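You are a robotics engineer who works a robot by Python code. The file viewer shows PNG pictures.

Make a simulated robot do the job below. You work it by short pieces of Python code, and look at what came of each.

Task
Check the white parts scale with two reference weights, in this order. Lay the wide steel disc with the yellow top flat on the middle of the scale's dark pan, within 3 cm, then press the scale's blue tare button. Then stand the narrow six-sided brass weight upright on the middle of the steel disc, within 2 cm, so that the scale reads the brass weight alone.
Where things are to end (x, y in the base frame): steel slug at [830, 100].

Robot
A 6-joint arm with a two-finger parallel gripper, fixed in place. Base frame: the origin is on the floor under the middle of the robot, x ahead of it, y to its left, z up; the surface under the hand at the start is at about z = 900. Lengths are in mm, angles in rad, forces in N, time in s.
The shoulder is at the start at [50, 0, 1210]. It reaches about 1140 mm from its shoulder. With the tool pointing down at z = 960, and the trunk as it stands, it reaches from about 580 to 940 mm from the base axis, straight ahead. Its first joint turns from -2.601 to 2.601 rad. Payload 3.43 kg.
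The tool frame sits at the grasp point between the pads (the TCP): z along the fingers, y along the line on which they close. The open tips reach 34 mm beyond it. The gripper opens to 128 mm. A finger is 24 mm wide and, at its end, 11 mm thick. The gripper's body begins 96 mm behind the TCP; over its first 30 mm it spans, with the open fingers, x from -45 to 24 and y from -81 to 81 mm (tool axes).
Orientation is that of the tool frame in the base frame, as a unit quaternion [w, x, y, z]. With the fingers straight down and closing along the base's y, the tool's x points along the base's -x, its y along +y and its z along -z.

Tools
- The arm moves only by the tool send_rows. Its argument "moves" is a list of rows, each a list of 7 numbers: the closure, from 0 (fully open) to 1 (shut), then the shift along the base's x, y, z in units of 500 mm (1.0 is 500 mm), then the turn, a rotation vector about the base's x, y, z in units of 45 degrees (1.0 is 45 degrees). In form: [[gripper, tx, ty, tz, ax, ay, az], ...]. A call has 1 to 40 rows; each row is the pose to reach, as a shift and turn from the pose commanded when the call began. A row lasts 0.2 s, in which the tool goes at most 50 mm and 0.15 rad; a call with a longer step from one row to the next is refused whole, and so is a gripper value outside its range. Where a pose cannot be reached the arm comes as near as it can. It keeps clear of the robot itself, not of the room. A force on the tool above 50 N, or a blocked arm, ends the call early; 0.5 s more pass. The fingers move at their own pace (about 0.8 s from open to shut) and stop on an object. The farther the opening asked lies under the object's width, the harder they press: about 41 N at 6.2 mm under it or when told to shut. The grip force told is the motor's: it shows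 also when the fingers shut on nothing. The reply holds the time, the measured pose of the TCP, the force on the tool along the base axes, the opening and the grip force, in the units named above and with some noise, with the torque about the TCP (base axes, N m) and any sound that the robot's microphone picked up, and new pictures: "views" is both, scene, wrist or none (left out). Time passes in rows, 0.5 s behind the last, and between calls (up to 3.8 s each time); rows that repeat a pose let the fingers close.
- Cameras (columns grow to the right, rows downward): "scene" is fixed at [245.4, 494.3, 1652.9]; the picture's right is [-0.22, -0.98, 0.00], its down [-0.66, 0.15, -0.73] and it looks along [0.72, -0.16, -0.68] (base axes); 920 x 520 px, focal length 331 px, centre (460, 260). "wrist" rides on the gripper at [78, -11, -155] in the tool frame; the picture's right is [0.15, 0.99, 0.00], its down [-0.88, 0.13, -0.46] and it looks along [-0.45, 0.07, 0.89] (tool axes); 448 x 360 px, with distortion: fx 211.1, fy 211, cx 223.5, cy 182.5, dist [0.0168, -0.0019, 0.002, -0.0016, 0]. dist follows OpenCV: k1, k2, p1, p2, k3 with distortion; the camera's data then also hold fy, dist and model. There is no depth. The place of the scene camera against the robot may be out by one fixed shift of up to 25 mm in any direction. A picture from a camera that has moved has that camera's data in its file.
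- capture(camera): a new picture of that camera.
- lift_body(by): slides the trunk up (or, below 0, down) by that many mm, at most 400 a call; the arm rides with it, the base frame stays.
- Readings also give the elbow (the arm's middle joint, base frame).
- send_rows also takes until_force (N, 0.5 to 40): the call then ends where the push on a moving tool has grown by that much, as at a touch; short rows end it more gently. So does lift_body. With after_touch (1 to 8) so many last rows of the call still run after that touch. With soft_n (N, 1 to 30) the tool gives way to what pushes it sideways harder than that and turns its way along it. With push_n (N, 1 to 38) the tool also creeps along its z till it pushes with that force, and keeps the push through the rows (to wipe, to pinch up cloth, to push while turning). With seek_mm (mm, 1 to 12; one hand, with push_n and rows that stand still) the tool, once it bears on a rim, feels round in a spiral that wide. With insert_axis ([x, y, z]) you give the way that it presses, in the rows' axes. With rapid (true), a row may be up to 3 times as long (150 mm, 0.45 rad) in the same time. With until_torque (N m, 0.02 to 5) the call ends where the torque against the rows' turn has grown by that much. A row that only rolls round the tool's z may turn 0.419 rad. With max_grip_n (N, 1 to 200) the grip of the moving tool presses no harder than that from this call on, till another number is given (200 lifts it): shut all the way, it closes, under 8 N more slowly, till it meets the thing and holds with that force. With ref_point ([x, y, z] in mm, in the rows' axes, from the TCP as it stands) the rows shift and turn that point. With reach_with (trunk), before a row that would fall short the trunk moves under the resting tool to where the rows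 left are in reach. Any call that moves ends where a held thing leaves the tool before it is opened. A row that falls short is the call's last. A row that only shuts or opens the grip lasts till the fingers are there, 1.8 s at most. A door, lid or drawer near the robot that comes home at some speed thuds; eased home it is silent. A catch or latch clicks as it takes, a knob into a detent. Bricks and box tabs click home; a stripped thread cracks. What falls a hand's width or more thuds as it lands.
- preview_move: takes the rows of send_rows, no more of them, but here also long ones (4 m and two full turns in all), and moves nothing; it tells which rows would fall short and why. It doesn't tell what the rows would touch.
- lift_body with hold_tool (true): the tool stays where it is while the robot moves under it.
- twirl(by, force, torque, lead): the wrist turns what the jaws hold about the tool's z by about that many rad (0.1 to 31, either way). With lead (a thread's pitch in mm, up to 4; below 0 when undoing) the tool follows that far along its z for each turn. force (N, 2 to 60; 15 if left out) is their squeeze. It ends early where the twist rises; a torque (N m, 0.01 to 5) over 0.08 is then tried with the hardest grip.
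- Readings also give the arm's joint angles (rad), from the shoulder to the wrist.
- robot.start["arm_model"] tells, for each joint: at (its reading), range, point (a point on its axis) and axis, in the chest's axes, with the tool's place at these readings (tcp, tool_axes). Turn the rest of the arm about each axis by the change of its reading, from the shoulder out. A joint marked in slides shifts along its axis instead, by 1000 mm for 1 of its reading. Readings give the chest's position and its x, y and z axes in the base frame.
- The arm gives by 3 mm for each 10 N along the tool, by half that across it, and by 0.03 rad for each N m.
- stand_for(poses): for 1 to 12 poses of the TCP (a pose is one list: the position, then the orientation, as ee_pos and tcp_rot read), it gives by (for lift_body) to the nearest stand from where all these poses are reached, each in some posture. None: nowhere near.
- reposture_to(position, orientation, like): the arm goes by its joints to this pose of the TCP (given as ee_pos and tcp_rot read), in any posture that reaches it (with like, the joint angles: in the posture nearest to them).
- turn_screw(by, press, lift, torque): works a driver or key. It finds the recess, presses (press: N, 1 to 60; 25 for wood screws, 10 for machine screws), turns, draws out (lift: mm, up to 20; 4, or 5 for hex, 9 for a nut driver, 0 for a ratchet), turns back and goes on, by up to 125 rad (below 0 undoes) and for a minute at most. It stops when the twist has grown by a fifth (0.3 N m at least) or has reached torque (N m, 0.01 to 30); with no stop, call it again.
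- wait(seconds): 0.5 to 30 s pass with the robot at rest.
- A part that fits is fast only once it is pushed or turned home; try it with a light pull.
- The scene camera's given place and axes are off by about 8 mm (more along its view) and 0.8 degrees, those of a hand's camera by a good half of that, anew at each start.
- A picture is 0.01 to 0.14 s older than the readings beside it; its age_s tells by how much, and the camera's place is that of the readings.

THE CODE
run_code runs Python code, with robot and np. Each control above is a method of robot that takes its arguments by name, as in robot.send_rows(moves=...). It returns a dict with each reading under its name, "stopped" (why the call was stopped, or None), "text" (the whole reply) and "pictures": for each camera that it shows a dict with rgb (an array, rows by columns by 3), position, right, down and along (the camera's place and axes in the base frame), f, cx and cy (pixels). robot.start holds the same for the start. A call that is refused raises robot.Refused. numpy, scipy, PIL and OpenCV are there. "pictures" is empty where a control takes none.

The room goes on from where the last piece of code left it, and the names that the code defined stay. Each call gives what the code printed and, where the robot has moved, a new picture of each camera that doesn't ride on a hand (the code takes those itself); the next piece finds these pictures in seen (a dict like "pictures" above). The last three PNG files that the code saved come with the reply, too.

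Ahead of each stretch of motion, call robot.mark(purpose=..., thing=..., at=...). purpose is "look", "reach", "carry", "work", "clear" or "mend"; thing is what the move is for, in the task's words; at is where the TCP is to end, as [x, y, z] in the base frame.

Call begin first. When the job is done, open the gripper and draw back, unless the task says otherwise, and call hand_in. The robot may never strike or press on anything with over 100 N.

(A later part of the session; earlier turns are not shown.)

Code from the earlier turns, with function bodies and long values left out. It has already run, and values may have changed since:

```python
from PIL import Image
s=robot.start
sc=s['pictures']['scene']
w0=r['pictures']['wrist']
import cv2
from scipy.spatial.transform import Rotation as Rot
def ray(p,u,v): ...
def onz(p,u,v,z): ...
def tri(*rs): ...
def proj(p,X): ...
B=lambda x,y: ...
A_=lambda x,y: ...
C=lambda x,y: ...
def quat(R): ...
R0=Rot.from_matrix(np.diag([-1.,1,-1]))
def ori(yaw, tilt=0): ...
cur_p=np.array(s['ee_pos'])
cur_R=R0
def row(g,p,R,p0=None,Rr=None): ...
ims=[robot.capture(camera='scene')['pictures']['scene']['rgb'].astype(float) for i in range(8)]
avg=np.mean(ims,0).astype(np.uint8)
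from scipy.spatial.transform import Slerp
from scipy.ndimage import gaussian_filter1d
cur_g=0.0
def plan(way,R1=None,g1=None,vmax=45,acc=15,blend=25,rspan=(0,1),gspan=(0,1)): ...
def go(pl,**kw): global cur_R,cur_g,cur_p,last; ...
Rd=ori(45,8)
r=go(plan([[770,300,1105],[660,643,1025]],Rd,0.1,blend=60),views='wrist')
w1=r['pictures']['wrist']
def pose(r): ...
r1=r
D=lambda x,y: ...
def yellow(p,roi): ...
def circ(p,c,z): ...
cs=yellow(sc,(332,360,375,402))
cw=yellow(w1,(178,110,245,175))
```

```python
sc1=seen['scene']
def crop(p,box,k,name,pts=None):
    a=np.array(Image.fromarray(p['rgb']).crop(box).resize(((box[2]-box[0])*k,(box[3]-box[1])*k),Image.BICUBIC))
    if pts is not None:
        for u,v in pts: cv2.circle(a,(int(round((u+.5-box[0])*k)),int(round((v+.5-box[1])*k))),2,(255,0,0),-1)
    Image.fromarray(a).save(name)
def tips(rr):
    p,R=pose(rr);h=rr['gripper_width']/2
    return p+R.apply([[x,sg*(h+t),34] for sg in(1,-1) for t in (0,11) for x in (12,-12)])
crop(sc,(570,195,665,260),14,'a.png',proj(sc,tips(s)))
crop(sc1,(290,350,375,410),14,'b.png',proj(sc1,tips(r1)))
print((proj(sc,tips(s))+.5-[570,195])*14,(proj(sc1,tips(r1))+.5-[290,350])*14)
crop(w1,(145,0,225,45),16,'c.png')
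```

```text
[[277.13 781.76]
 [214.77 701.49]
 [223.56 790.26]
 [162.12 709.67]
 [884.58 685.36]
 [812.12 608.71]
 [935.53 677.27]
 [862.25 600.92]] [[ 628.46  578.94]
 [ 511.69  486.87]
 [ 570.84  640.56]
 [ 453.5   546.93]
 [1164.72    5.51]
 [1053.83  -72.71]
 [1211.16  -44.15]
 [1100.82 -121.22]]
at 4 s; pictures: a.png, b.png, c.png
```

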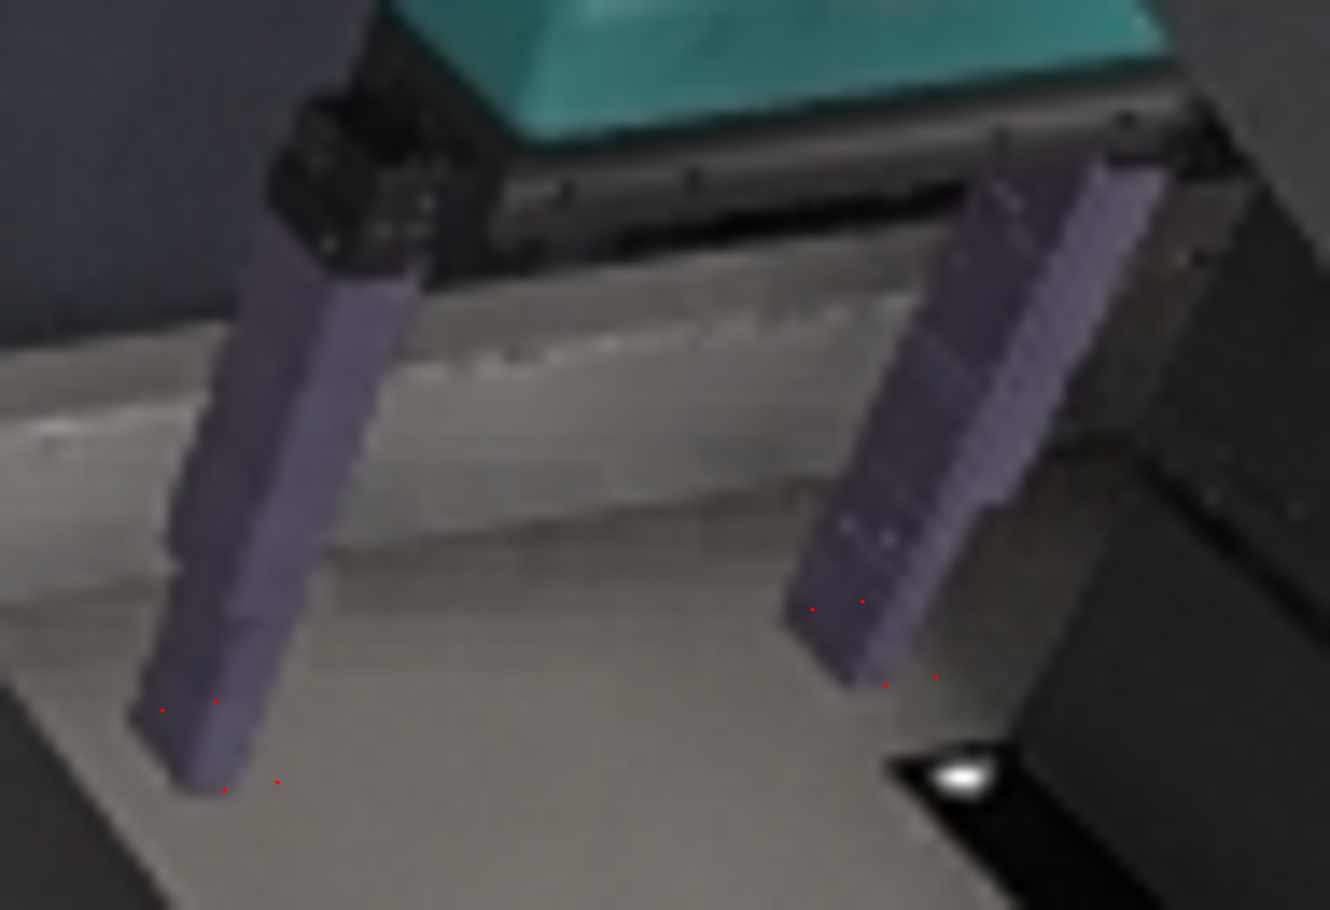

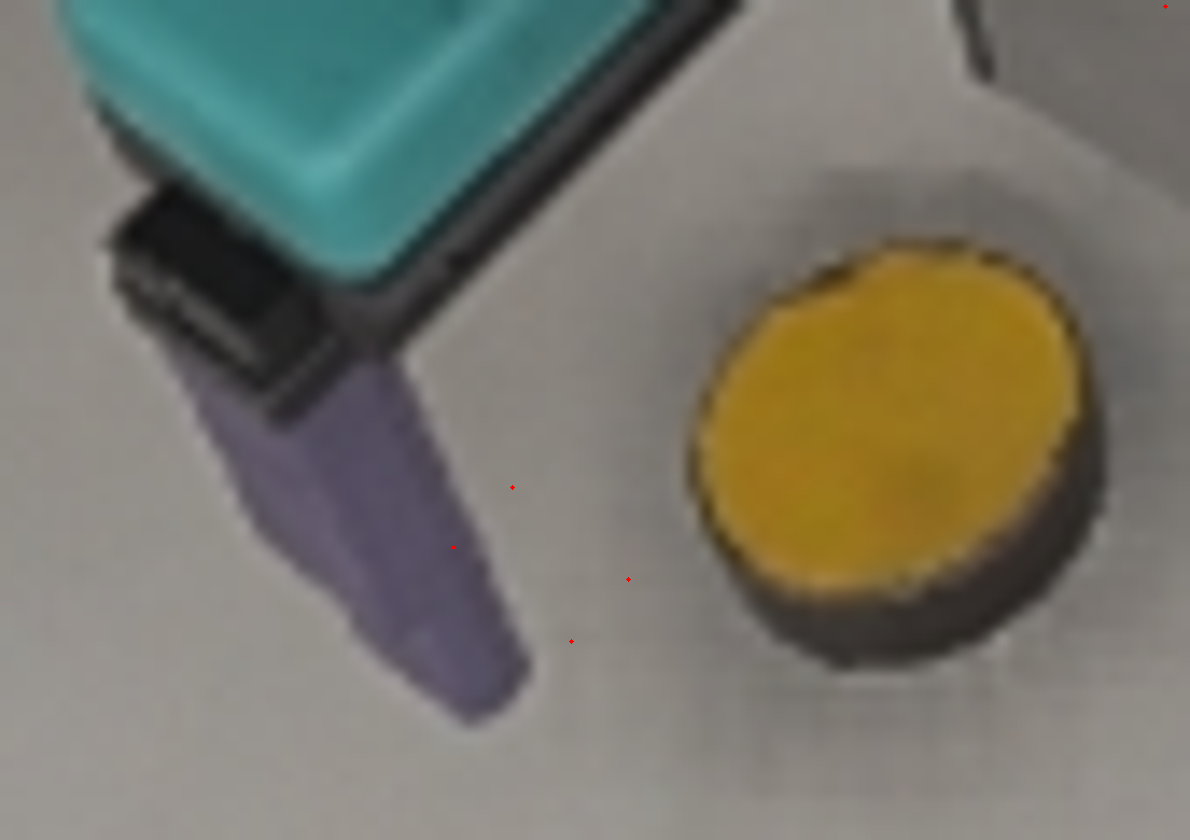

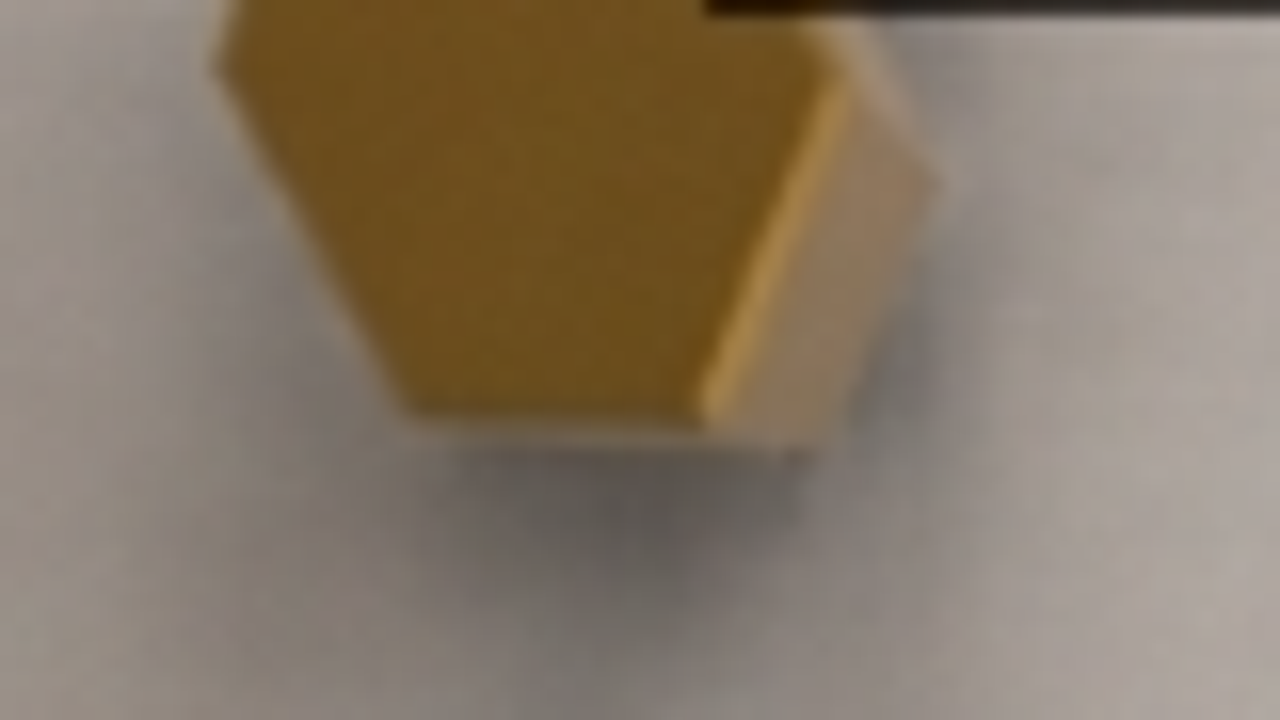

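```python
from scipy.optimize import least_squares
def corr(p,x,rr=None):
    q=dict(p)
    if rr is None: dt=x[:3];dR=Rot.from_rotvec(x[3:6])
    else:
        _,R=pose(rr);dt=R.apply(x[6:9]);dR=Rot.from_rotvec(R.apply(x[9:12]))
    q['position']=np.array(p['position'])+dt
    for k in('right','down','along'): q[k]=dR.apply(np.array(p[k]))
    return q
Z=lambda box,k:(lambda x,y:(box[0]+x/k-.5,box[1]+y/k-.5))
Fa=Z((570,195),14);Fb=Z((290,350),14);H=Z((145,0),16);W9=Z((140,100),9)
views={'sc':(sc,None),'w0':(w0,s),'w1':(w1,r1)}
T0,T1=tips(s),tips(r1)
known=[('sc',T0[0],Fa(240,790)),('sc',T0[2],Fa(186,799)),('sc',T0[3],Fa(125,718)),('sc',T0[4],Fa(850,693)),('sc',T0[5],Fa(778,618)),
('sc',T1[0],Fb(537,668)),('sc',T1[2],Fb(476,732)),
('w0',T0[4],C(468,445)),('w0',T0[5],C(467,513)),('w0',T0[0],C(872,504)),('w0',T0[1],C(852,566)),
('w1',T1[4],W9(214,443)),('w1',T1[5],W9(212,650)),('w1',T1[0],W9(1291,603)),('w1',T1[1],W9(1234,790))]
obs={'pNR':[('sc',B(894,464)),('w0',C(785,115))],'pFR':[('sc',B(624,101)),('w0',C(675,659))],'pFL':[('sc',B(168,177)),('w0',C(1110,715))],
'button':[('sc',B(842,566)),('w0',C(922,22))],'lcd':[('sc',B(724,605)),('w0',C(1060,47))],'plate':[('sc',Fa(882,762)),('w0',C(251,535))],
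'disc':[('sc',D(330,350)),('w1',W9(641,403))],'white':[('sc',A_(595,241)),('w1',C(262,468))],'other':[('sc',(178.5,495)),('w1',C(1234,722))],
'h1':[('sc',D(1042,393)),('w1',H(405,425))],'h2':[('sc',D(992,475)),('w1',H(715,425))],'h3':[('sc',D(1038,558)),('w1',H(848,65))],'h4':[('sc',D(1142,380)),('w1',H(208,65))],
'hb':[('sc',D(1070,695)),('w1',H(945,180))]}
init={'pNR':[705,-21,981],'pFR':[960,-21,981],'pFL':[960,230,981],'button':[668,22,973],'lcd':[665,78,967],'plate':[970,-300,902],'disc':[682,642,922],'white':[800,560,945],'other':[515,970,930],'h1':[630,530,950],'h2':[620,535,950],'h3':[605,530,950],'h4':[630,510,950],'hb':[605,530,900]}
def solve(ztab=900,sig=6,extra=None):
    names=list(obs)
    def f(x):
        cams={k:corr(p,x,rr) for k,(p,rr) in views.items()}
        P=dict(zip(names,x[12:].reshape(-1,3)))
        e=[x[:3]/13,x[3:6]/.012,x[6:9]/3.5,x[9:12]/.007]
        for v,X,uv in known: e.append((proj(cams[v],X)[0]-uv)/.6)
        for n in names:
            for v,uv in obs[n]: e.append((proj(cams[v],P[n])[0]-uv)/.6)
        e.append([(P['pNR'][2]-P['pFR'][2])/.5,(P['pFL'][2]-P['pFR'][2])/.5]+[(P['h1'][2]-P[k][2])/.3 for k in('h2','h3','h4')])
        e.append((P['hb'][:2]-P['h3'][:2])/.5)
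        e.append([(P['plate'][2]-2-P['hb'][2])/1.5,(P['hb'][2]-ztab)/sig])
        if extra: e.append(extra(P))
        return np.concatenate(e)
    x0=np.r_[np.zeros(12),np.array([init[n] for n in names],float).ravel()]
    o=least_squares(f,x0,x_scale='jac',loss='soft_l1',f_scale=2)
    sd=np.sqrt(np.diag(np.linalg.inv(o.jac.T@o.jac)))
    print('cost',o.cost,'max',np.abs(o.fun).max(),o.x[:3],np.degrees(o.x[3:6]),o.x[6:9],np.degrees(o.x[9:12]))
    for n,a,b in zip(names,o.x[12:].reshape(-1,3),sd[12:].reshape(-1,3)): print(n,a,b)
    return o.x[:12],dict(zip(names,o.x[12:].reshape(-1,3)))
cal,P=solve()
scC=corr(sc,cal);w1C=corr(w1,cal,r1)
for z in (910,915,920,925,930): print(z,circ(scC,cs,z),circ(w1C,cw,z))
th=np.linspace(0,2*np.pi,48)
def cyl(c,rad,zs): return np.vstack([np.c_[c[0]+rad*np.cos(th),c[1]+rad*np.sin(th),np.full(48,z)] for z in zs])
d=P['disc']
crop(sc,(330,355,430,415),14,'a.png',proj(scC,cyl(d,31.5,[d[2],d[2]-22])))
crop(w1,(170,105,255,175),14,'b.png',proj(w1C,cyl(d,31.5,[d[2],d[2]-22])))
```

```text
cost 10.552857311466962 max 1.4349703460559247 [16.93  1.33 -5.95] [-0.45  0.32 -0.92] [ 2.71 -0.38  2.07] [-0.08  0.08 -0.44]
pNR [702.57 -23.   991.35] [0.79 0.74 1.48]
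pFR [949.21 -24.12 991.32] [1.72 1.06 1.47]
pFL [948.63 223.4  991.29] [1.63 1.51 1.49]
button [666.77  20.14 980.02] [0.88 0.88 1.99]
lcd [664.33  74.32 973.82] [0.93 1.05 1.94]
plate [ 961.34 -296.32  898.77] [3.11 3.06 3.5 ]
disc [682.1  641.36 918.04] [2.7  2.08 6.67]
white [805.23 559.44 940.31] [10.29  0.83 11.65]
other [520.17 938.66 940.34] [1.28 2.88 2.4 ]
h1 [634.52 527.79 945.32] [0.88 0.66 2.47]
h2 [621.47 537.21 945.33] [0.78 0.62 2.48]
h3 [606.59 530.61 945.35] [0.66 0.63 2.48]
h4 [632.41 511.73 945.32] [0.87 0.77 2.48]
hb [606.77 530.9  896.82] [0.71 0.67 3.21]
910 (array([688.32, 644.05]), np.float64(59.3)) (array([685.98, 645.72]), np.float64(61.6))
915 (array([685.43, 643.05]), np.float64(58.9)) (array([684.27, 644.08]), np.float64(60.4))
920 (array([682.54, 642.04]), np.float64(58.5)) (array([682.55, 642.44]), np.float64(59.2))
925 (array([679.65, 641.03]), np.float64(58.1)) (array([680.83, 640.81]), np.float64(58.0))
930 (array([676.76, 640.02]), np.float64(57.7)) (array([679.11, 639.17]), np.float64(56.8))
at 4 s; pictures: a.png, b.png
```

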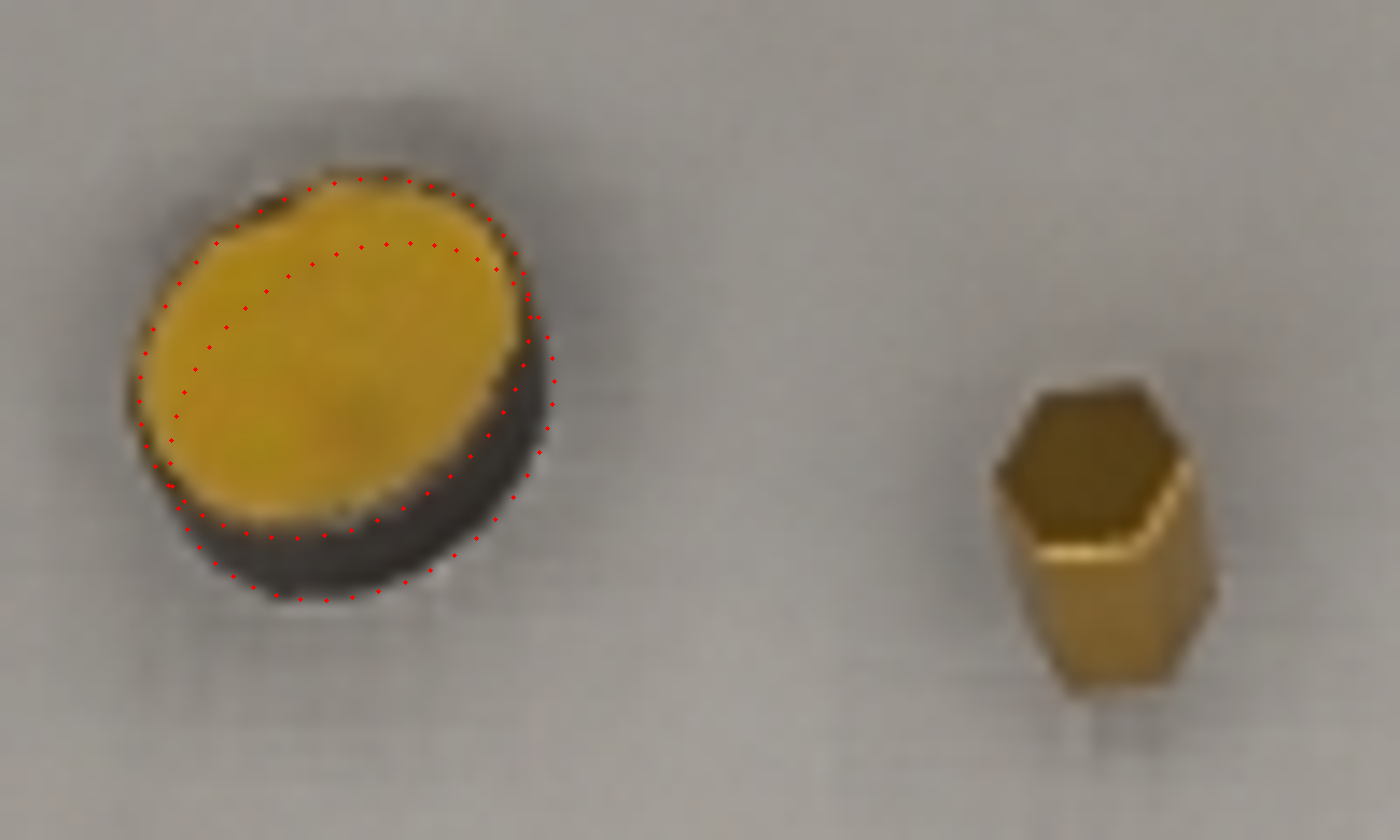

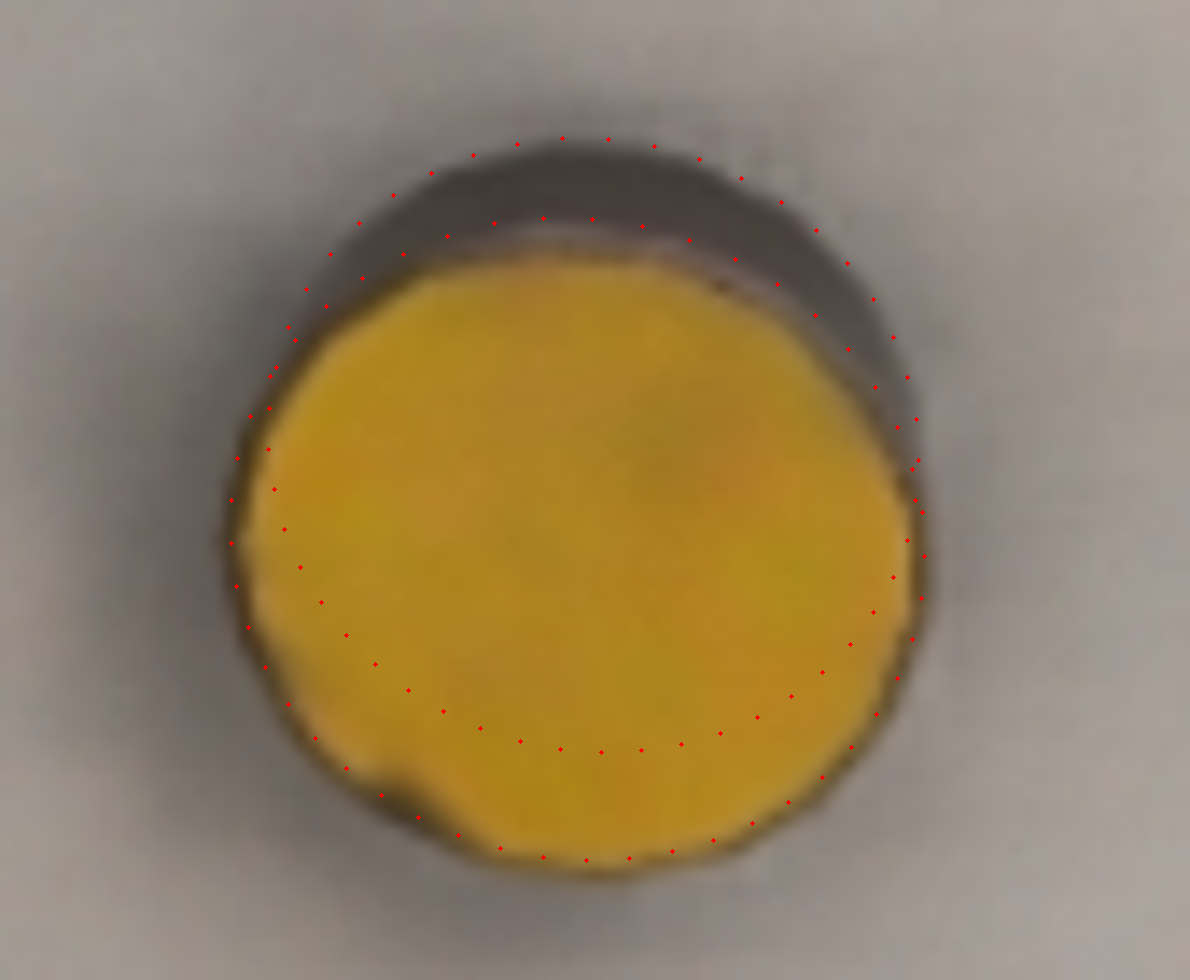

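```python
gp=np.array([679,639.5,940.])
robot.mark(purpose='reach',thing='wide steel disc with the yellow top',at=gp.tolist())
pl=plan([[677,639.5,975],gp],g1=0.28,vmax=25,acc=8,blend=15)
r=go(pl+[(0.4,gp,Rd),(1.0,gp,Rd)],views='wrist')
r2=r;w2=r['pictures']['wrist']
Image.fromarray(w2['rgb']).resize((1344,1080),Image.BICUBIC).save('c.png')
```

```text
t: 7.5
ee_pos: [678.7, 639.8, 939.4]
tcp_rot: [0.063, -0.381, 0.922, 0.028]
contact_force: [0.1, 0.2, -0.5]
mean force: [-0.2, -0.24, 0.38]
torque: [0.14, -0.04, 0.01]
gripper_width: 62.5
grip_force: 40.9
joint angles: [-0.791, 1.539, 0.0, 0.344, 0.005, -1.401, 0.005]
elbow: [587.8, 543.6, 1185.4]
joints allow a turn about the tool's z of: [2.967, -2.967]
trunk travel left (down, up): [-685.0, 25.0]
chest position: [0.2, 0.7, 1211.2]
chest axes: [[1.0, 0.0, 0.0001], [0.0, 1.0, 0.0], [-0.0001, 0.0, 1.0]]
at 8 s; pictures: scene, c.png
```

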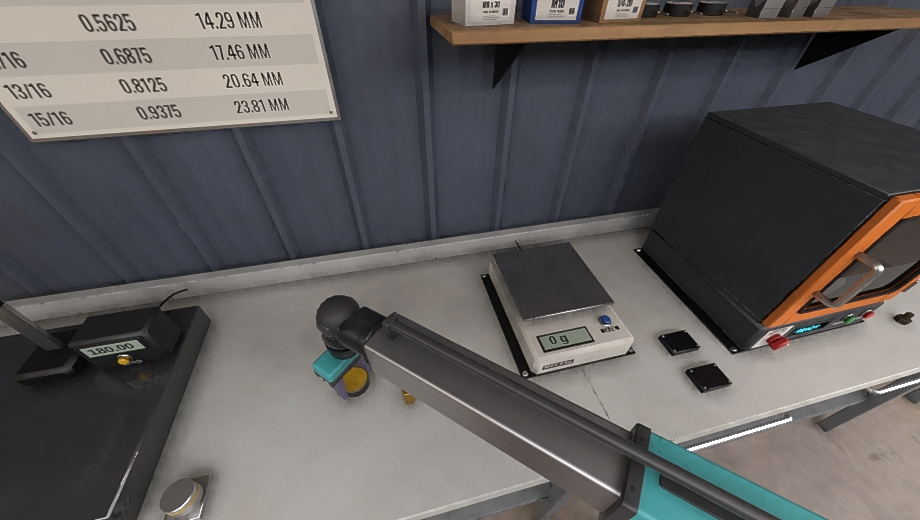

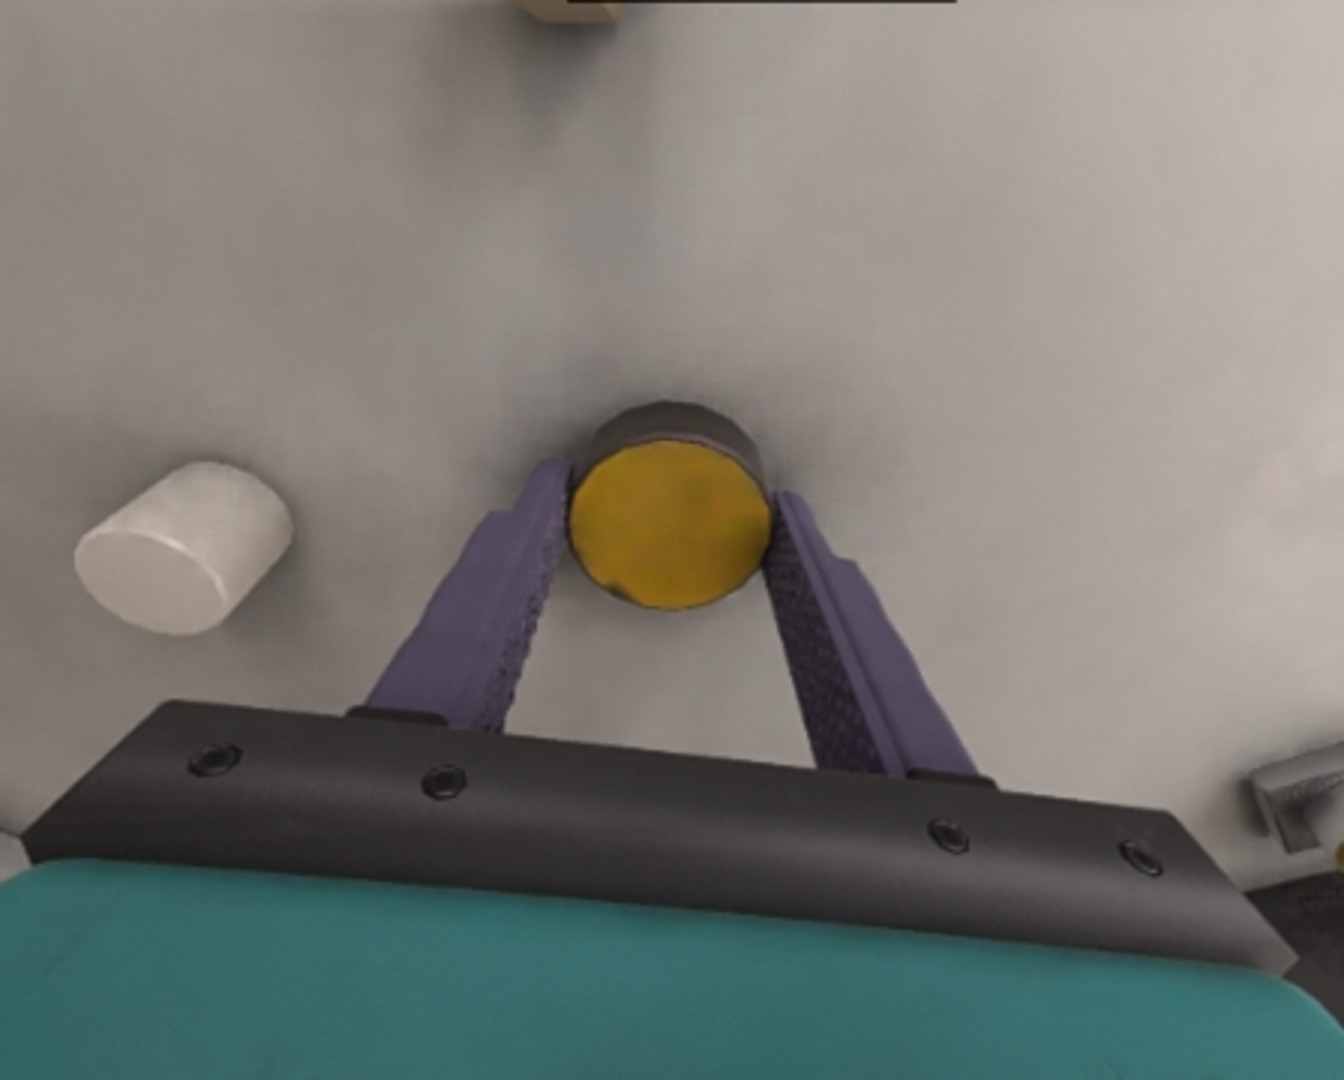

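```python
w2C=corr(w2,cal,r2);cw2=yellow(w2,(180,135,268,212))
for z in (915,920,925): print(z,circ(w1C,cw,z),circ(w2C,cw2,z))
Rp=ori(5,8)
robot.mark(purpose='carry',thing='wide steel disc with the yellow top',at=[824,100,1031])
r=go(plan([[679,639.5,1040],[770,330,1090],[824,100,1095],[824,100,1047]],Rp,1.0,vmax=42,acc=10,blend=25,rspan=(.1,.9)),views='wrist')
r3=r;w3=r['pictures']['wrist']
Image.fromarray(w3['rgb']).resize((1344,1080),Image.BICUBIC).save('c.png')
```

```text
915 (array([684.27, 644.08]), np.float64(60.4)) (array([683.4 , 644.83]), np.float64(60.6))
920 (array([682.55, 642.44]), np.float64(59.2)) (array([681.38, 642.24]), np.float64(58.8))
925 (array([680.83, 640.81]), np.float64(58.0)) (array([679.36, 639.65]), np.float64(56.9))
t: 12.8
ee_pos: [825.8, 100.9, 1046.0]
tcp_rot: [0.068, -0.045, 0.997, 0.002]
contact_force: [-0.2, 0.5, -5.1]
torque: [0.01, 0.02, 0.02]
gripper_width: 62.5
grip_force: 41.2
joint angles: [-0.131, 1.677, 0.0, 0.232, -0.009, -1.543, 0.04]
elbow: [693.9, 82.7, 1278.7]
joints allow a turn about the tool's z of: [2.967, -2.967]
trunk travel left (down, up): [-685.0, 25.0]
chest position: [0.3, 0.1, 1209.4]
chest axes: [[1.0, 0.0, -0.0004], [0.0, 1.0, -0.0001], [0.0004, 0.0001, 1.0]]
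at 13 s; pictures: scene, c.png
```

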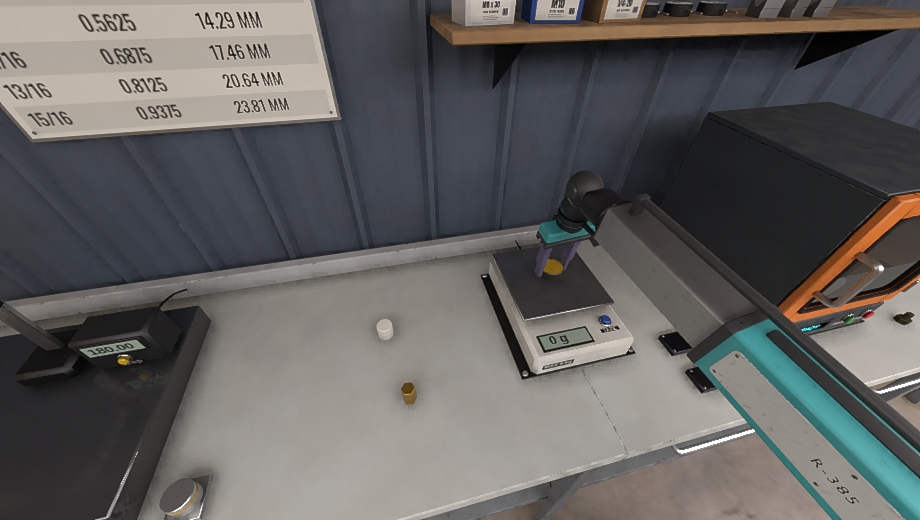

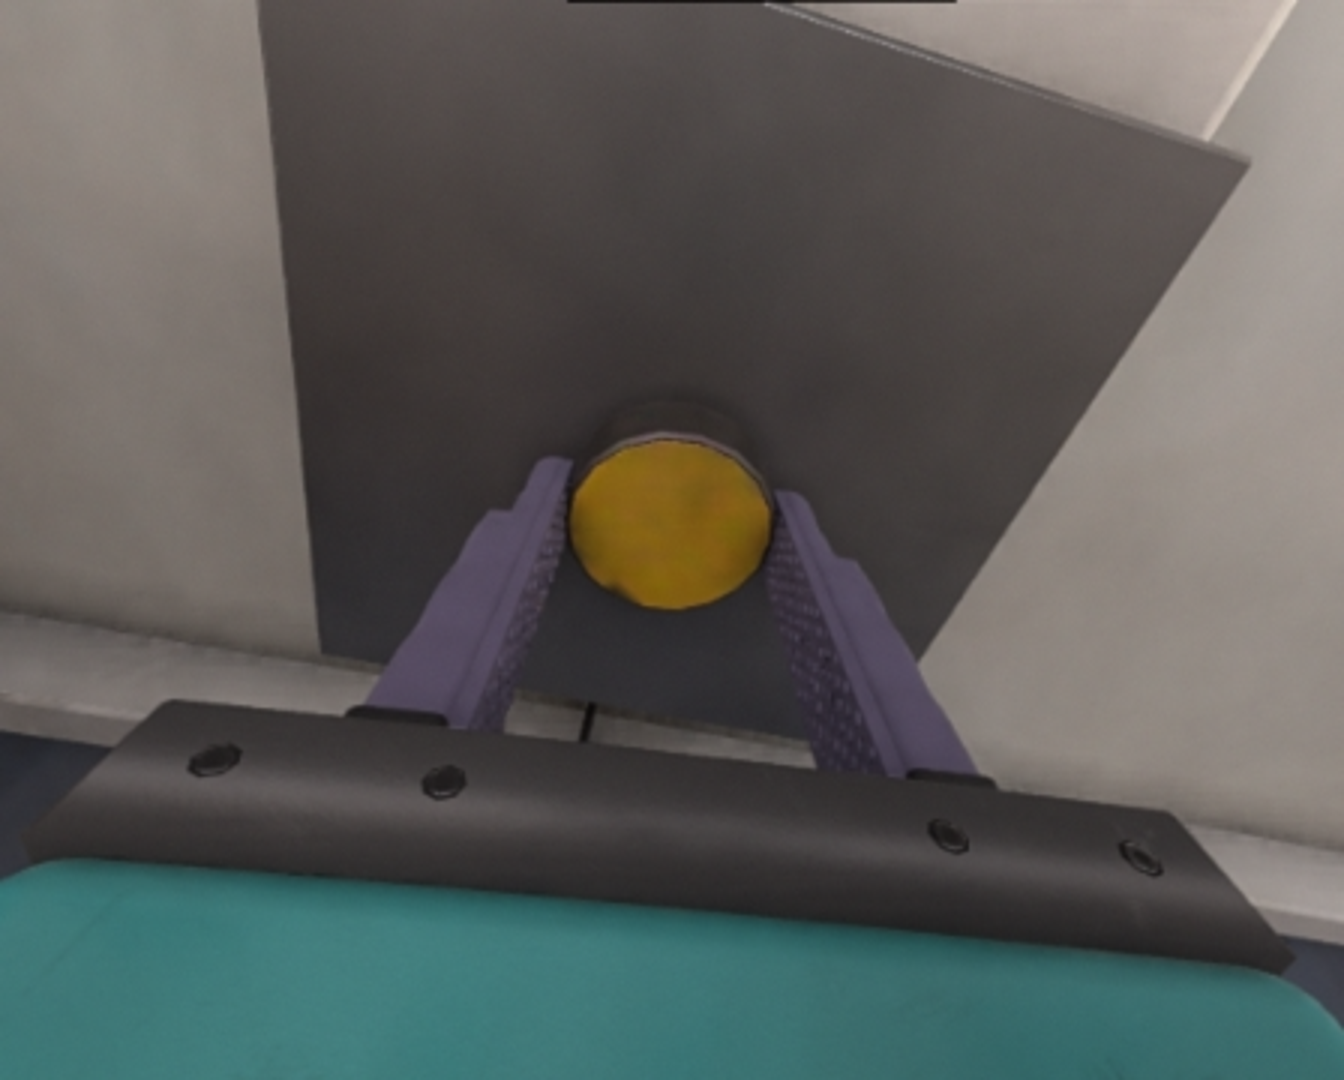

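```python
views['w3']=(w3,r3);views['w2']=(w2,r2)
obs['pFR'].append(('w3',C(321,652)))
obs['pNL']=[('sc',B(358,568)),('w3',C(1249,163))];init['pNL']=[702,223,991]
obs['white'].append(('w2',C(149,582)))
cal,P=solve()
pc=np.mean([P[k] for k in('pNL','pNR','pFL','pFR')],0);print('pan',pc)
assert np.linalg.norm(pc[:2]-[828,101])<8
pl=[(1.0,cur_p+[0,0,-dz],Rp) for dz in np.arange(2.5,30,2.5)]
r=go(pl,until_force=4,views='wrist')
r4=r
crop(robot.capture(camera='scene')['pictures']['scene'],(480,215,650,385),6,'b.png')
```

```text
cost 12.456282696155746 max 1.470500814674646 [15.59  0.33 -6.38] [-0.38  0.21 -0.88] [ 3.12 -1.24  2.3 ] [-0.29 -0.04 -0.49]
pNR [702.83 -22.91 992.1 ] [0.77 0.73 1.25]
pFR [949.87 -23.53 992.12] [1.53 0.94 1.21]
pFL [948.72 224.05 992.13] [1.54 1.45 1.25]
button [666.93  20.27 980.03] [0.86 0.87 1.96]
lcd [664.43  74.49 973.96] [0.91 1.04 1.9 ]
plate [ 961.33 -294.95  899.23] [3.01 2.84 3.46]
disc [681.62 641.2  919.4 ] [2.62 2.07 6.49]
white [815.19 560.37 928.91] [3.44 0.62 2.97]
other [519.75 938.19 941.85] [1.26 2.8  2.23]
h1 [634.56 527.97 945.67] [0.87 0.65 2.46]
h2 [621.54 537.34 945.67] [0.77 0.61 2.47]
h3 [606.7  530.77 945.69] [0.65 0.62 2.46]
h4 [632.47 511.98 945.66] [0.86 0.76 2.47]
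hb [606.88 531.14 897.21] [0.69 0.66 3.17]
pNL [704.1  221.95 992.64] [0.64 1.2  1.63]
pan [826.38  99.89 992.25]
t: 14.8
ee_pos: [826.7, 99.5, 1035.5]
tcp_rot: [0.068, -0.045, 0.997, 0.003]
contact_force: [-0.2, -1.2, -3.5]
torque: [0.04, 0.01, 0.02]
gripper_width: 62.5
grip_force: 41.0
joint angles: [-0.131, 1.663, 0.0, 0.232, -0.007, -1.527, 0.038]
elbow: [692.8, 86.1, 1270.5]
joints allow a turn about the tool's z of: [2.967, -2.967]
trunk travel left (down, up): [-685.0, 25.0]
chest position: [0.1, -0.0, 1209.4]
chest axes: [[1.0, 0.0, -0.0002], [0.0, 1.0, 0.0], [0.0002, 0.0, 1.0]]
stopped in row 7: the force on the tool changed by as much as was asked; the commanded pose now lies on the row's line, as far along as the tool got
at 15 s; pictures: scene, b.png
```

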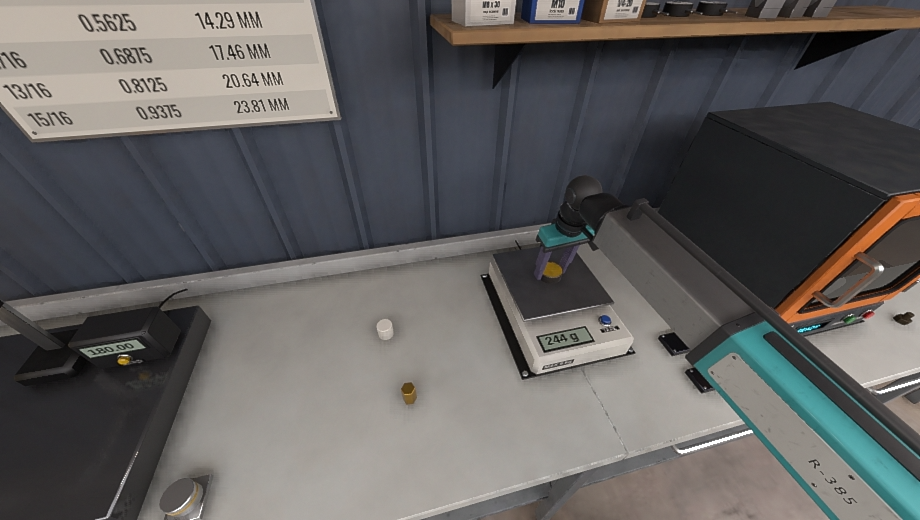

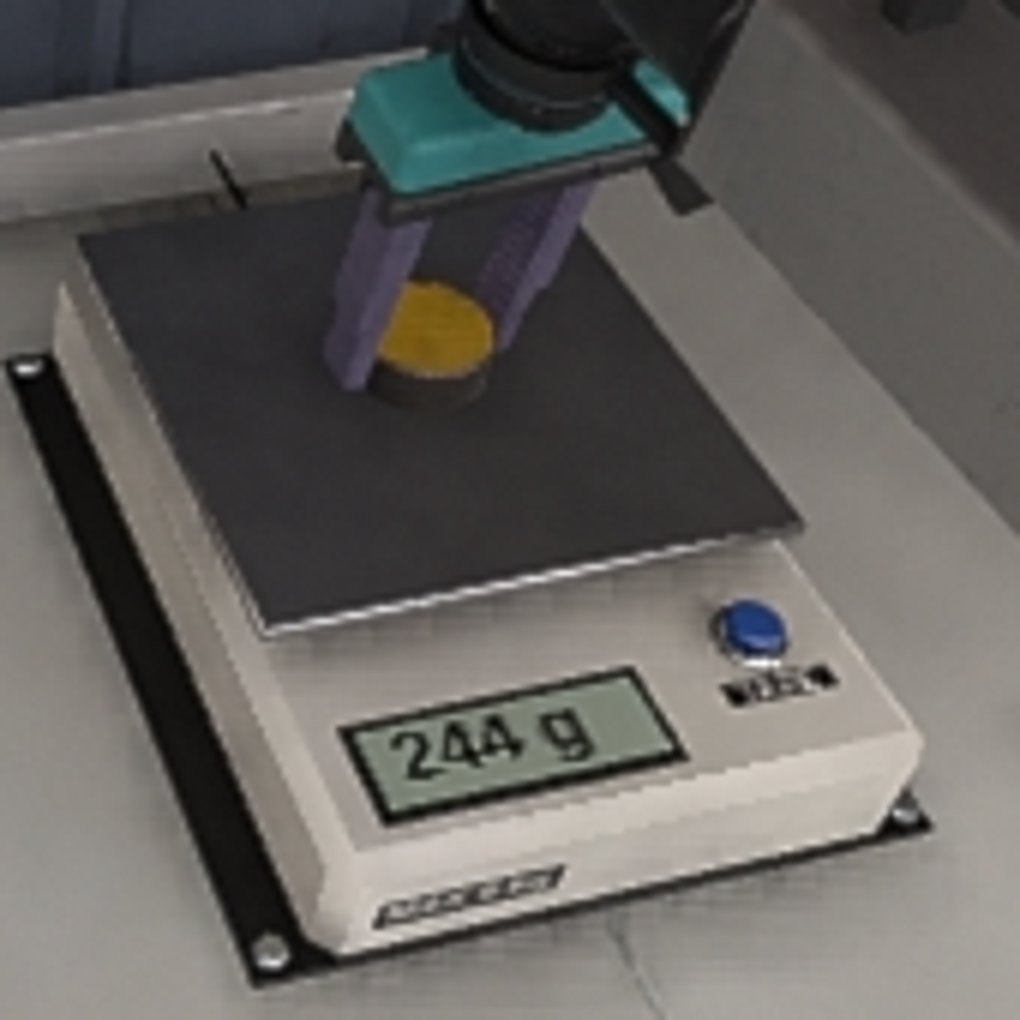

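```python
cur_p=np.array([824,100,1036.])
up=cur_p+[-4,0,45]
robot.mark(purpose='clear',thing='wide steel disc with the yellow top',at=up.tolist())
cur_g=0.32
r=go([(0.32,cur_p,Rp)]+plan([up],vmax=25,acc=12),views='wrist')
r5=r;w5=r['pictures']['wrist']
Image.fromarray(w5['rgb']).resize((896,720),Image.BICUBIC).save('a.png')
Rb=ori(0,0)
robot.mark(purpose='reach',thing="scale's blue tare button",at=[667,20,1034])
r=go(plan([[667,20,1085],[667,20,1034]],Rb,1.0,vmax=35,acc=10,blend=18,rspan=(0,.8),gspan=(.1,.75)),views='both')
r6=r;w6=r['pictures']['wrist'];sc6=r['pictures']['scene']
crop(sc6,(480,215,650,385),6,'b.png')
Image.fromarray(w6['rgb']).resize((1344,1080),Image.BICUBIC).save('c.png')
```

```text
t: 17.0
ee_pos: [820.5, 98.2, 1080.2]
tcp_rot: [0.068, -0.045, 0.997, 0.003]
contact_force: [-0.8, 0.1, 0.4]
torque: [-0.03, -0.01, -0.01]
gripper_width: 86.6
grip_force: 0.0
joint angles: [-0.129, 1.723, 0.0, 0.232, -0.007, -1.587, 0.038]
elbow: [690.9, 82.0, 1310.3]
joints allow a turn about the tool's z of: [2.967, -2.967]
trunk travel left (down, up): [-685.0, 25.0]
chest position: [0.9, -1.1, 1211.0]
chest axes: [[1.0, 0.0, 0.0], [0.0, 1.0, 0.0], [0.0, 0.0, 1.0]]
t: 19.4
ee_pos: [668.6, 18.4, 1032.0]
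tcp_rot: [-0.001, 0.002, 1.0, 0.001]
contact_force: [-0.5, 0.2, 0.0]
torque: [0.0, 0.0, -0.01]
gripper_width: 0.2
grip_force: 30.9
joint angles: [-0.031, 1.682, 0.0, 0.103, 0.0, -1.682, 0.033]
elbow: [570.2, 16.0, 1268.5]
joints allow a turn about the tool's z of: [2.967, -2.967]
trunk travel left (down, up): [-685.0, 25.0]
chest position: [1.0, -1.0, 1211.0]
chest axes: [[1.0, 0.0, 0.0], [0.0, 1.0, 0.0], [0.0, 0.0, 1.0]]
at 19 s; pictures: scene, a.png, b.png, c.png
```

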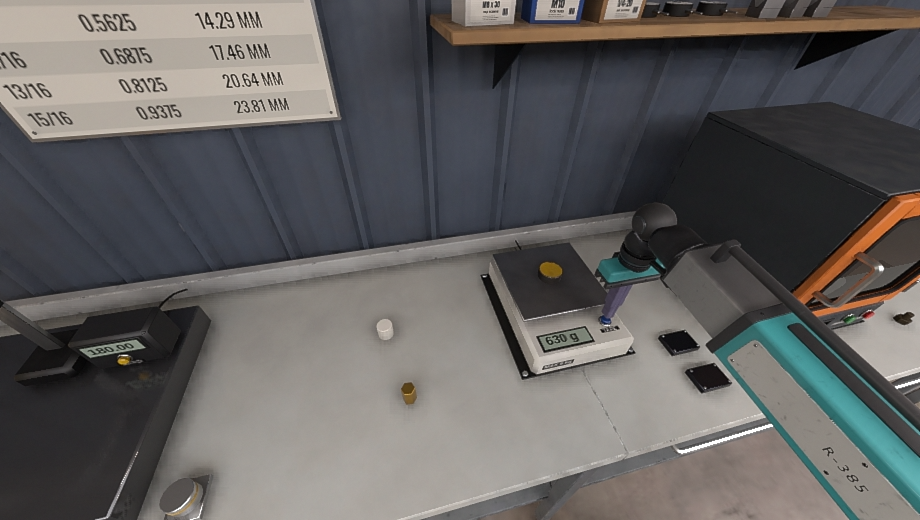

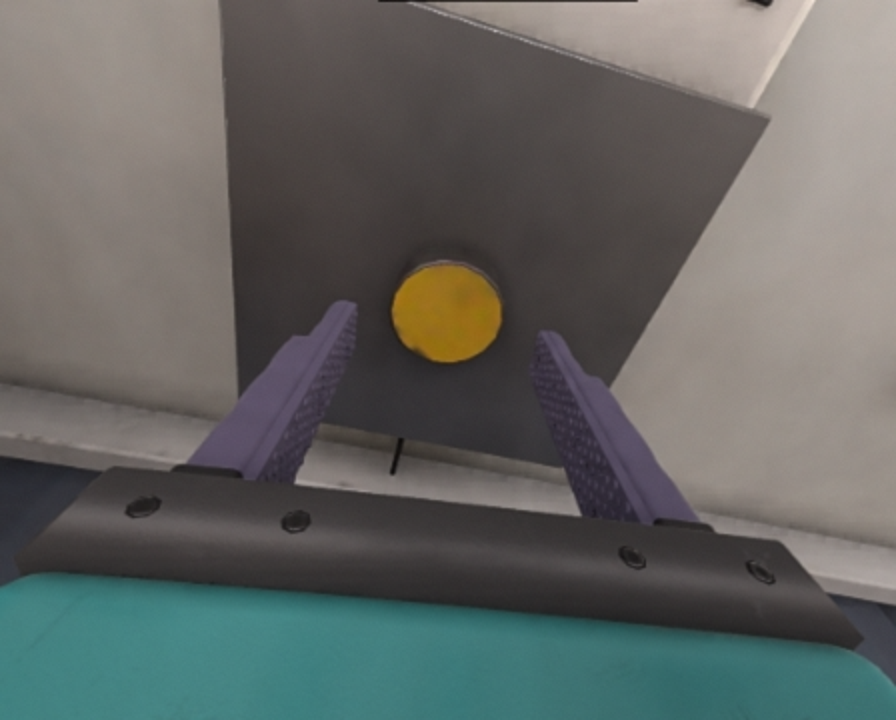

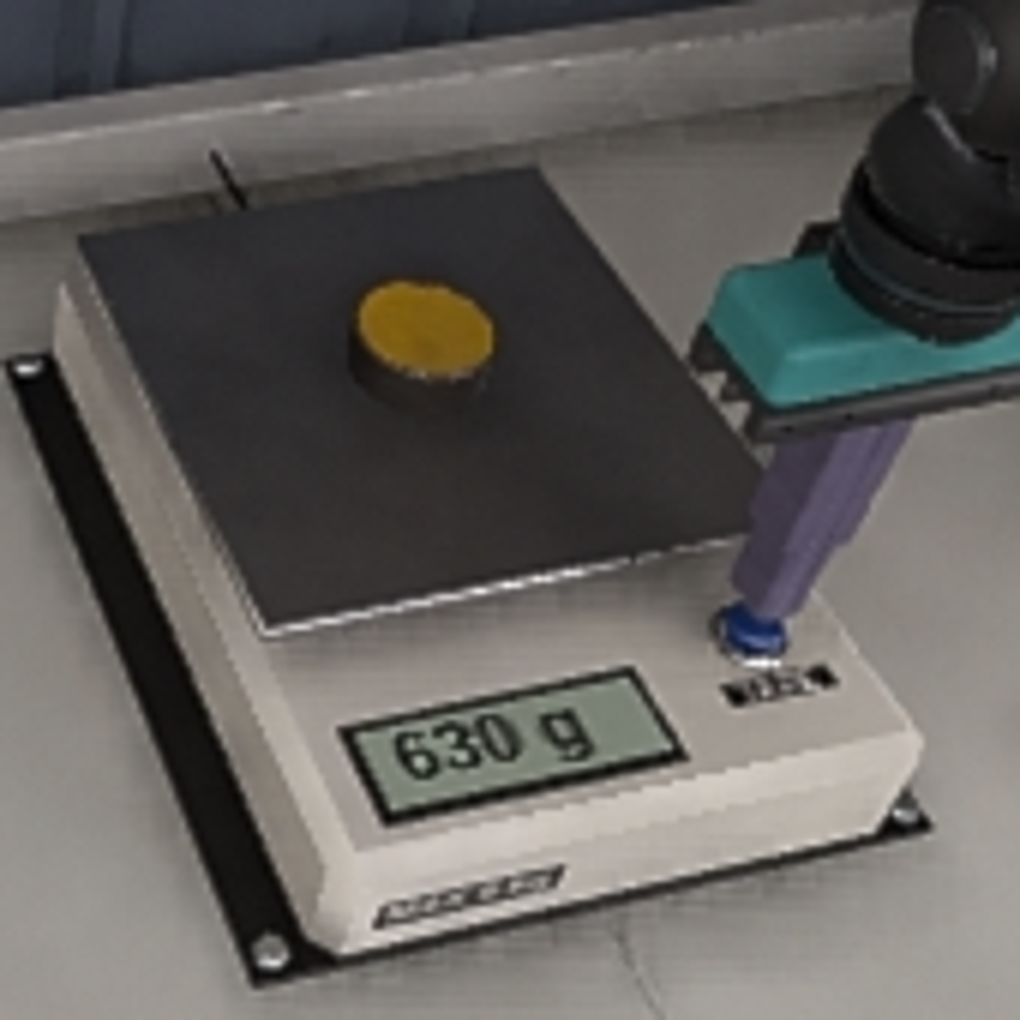

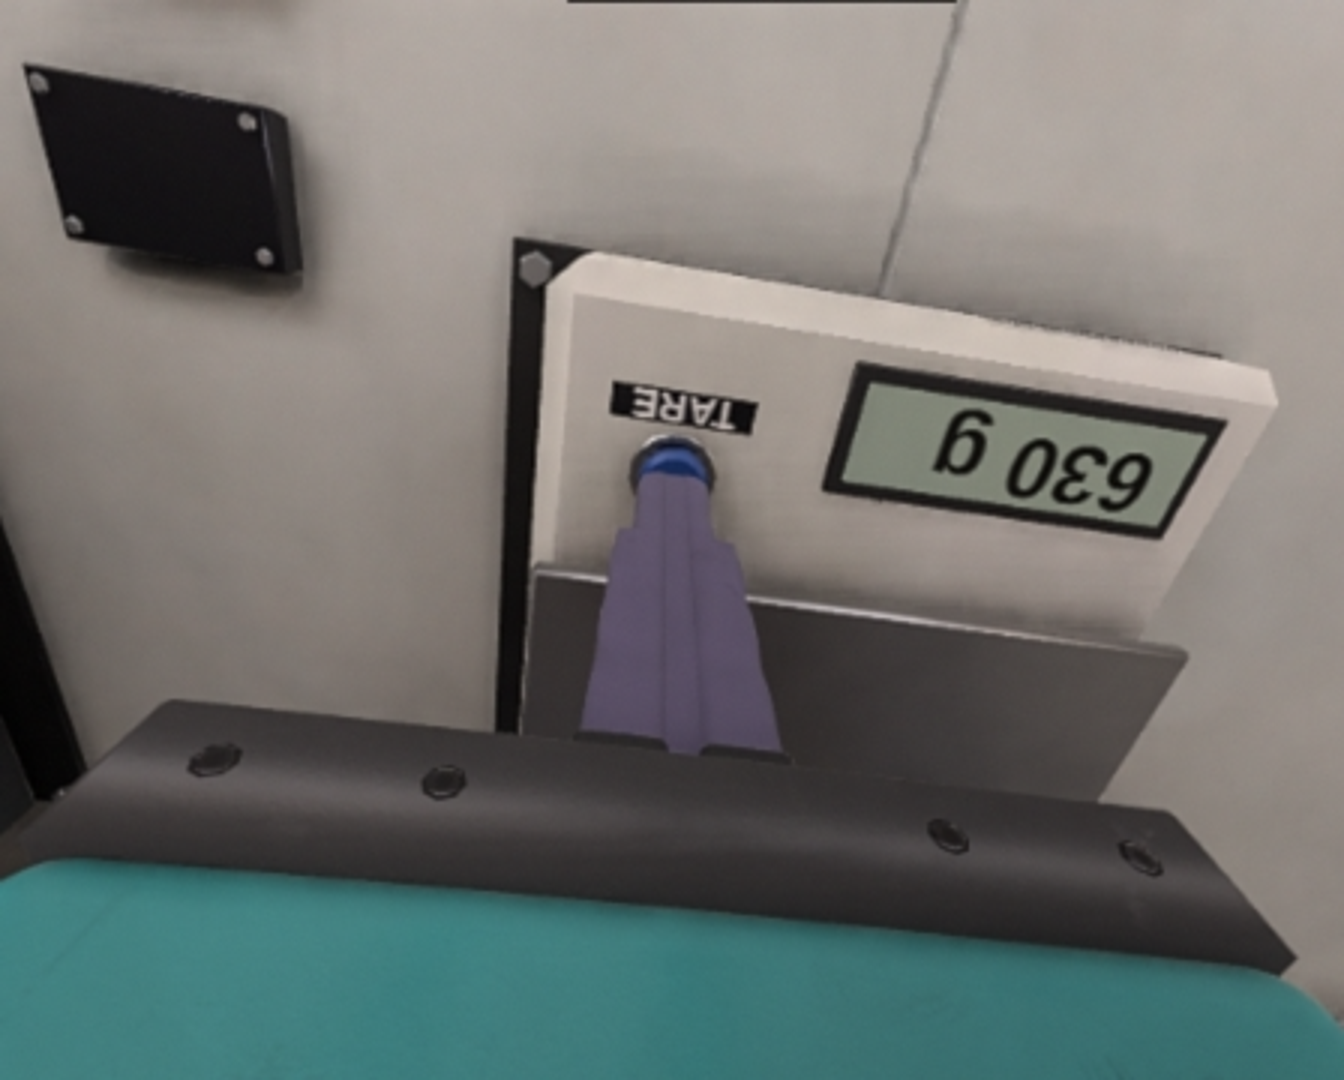

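```python
robot.mark(purpose='work',thing="scale's blue tare button",at=[667,20,1010])
pl=[(1.0,cur_p+[-1*min(1,dz/8),0.5*min(1,dz/8),-dz],Rb) for dz in (4,8,12,15,17.5,20,22.5,25,27.5,30)]+[(1.0,cur_p+[0,0,8],Rb)]
r=go(pl,until_force=8,after_touch=1,views='both')
r7=r;w7=r['pictures']['wrist'];sc7=r['pictures']['scene']
crop(sc7,(480,215,650,385),6,'b.png')
Image.fromarray(w7['rgb']).resize((896,720),Image.BICUBIC).save('c.png')
```

```text
t: 21.9
ee_pos: [667.7, 20.2, 1055.5]
tcp_rot: [0.0, 0.001, 1.0, 0.001]
contact_force: [0.5, 0.5, -0.2]
torque: [-0.02, 0.0, 0.02]
gripper_width: 0.2
grip_force: 30.3
joint angles: [-0.033, 1.717, 0.0, 0.105, 0.0, -1.719, 0.035]
elbow: [566.9, 18.8, 1287.3]
joints allow a turn about the tool's z of: [2.967, -2.967]
a touch in row 7; it went on from row 11
trunk travel left (down, up): [-686.0, 24.0]
chest position: [1.2, -1.0, 1210.9]
chest axes: [[1.0, 0.0, -0.0002], [0.0, 1.0, -0.0001], [0.0002, 0.0001, 1.0]]
heard: click
at 22 s; pictures: scene, b.png, c.png
```

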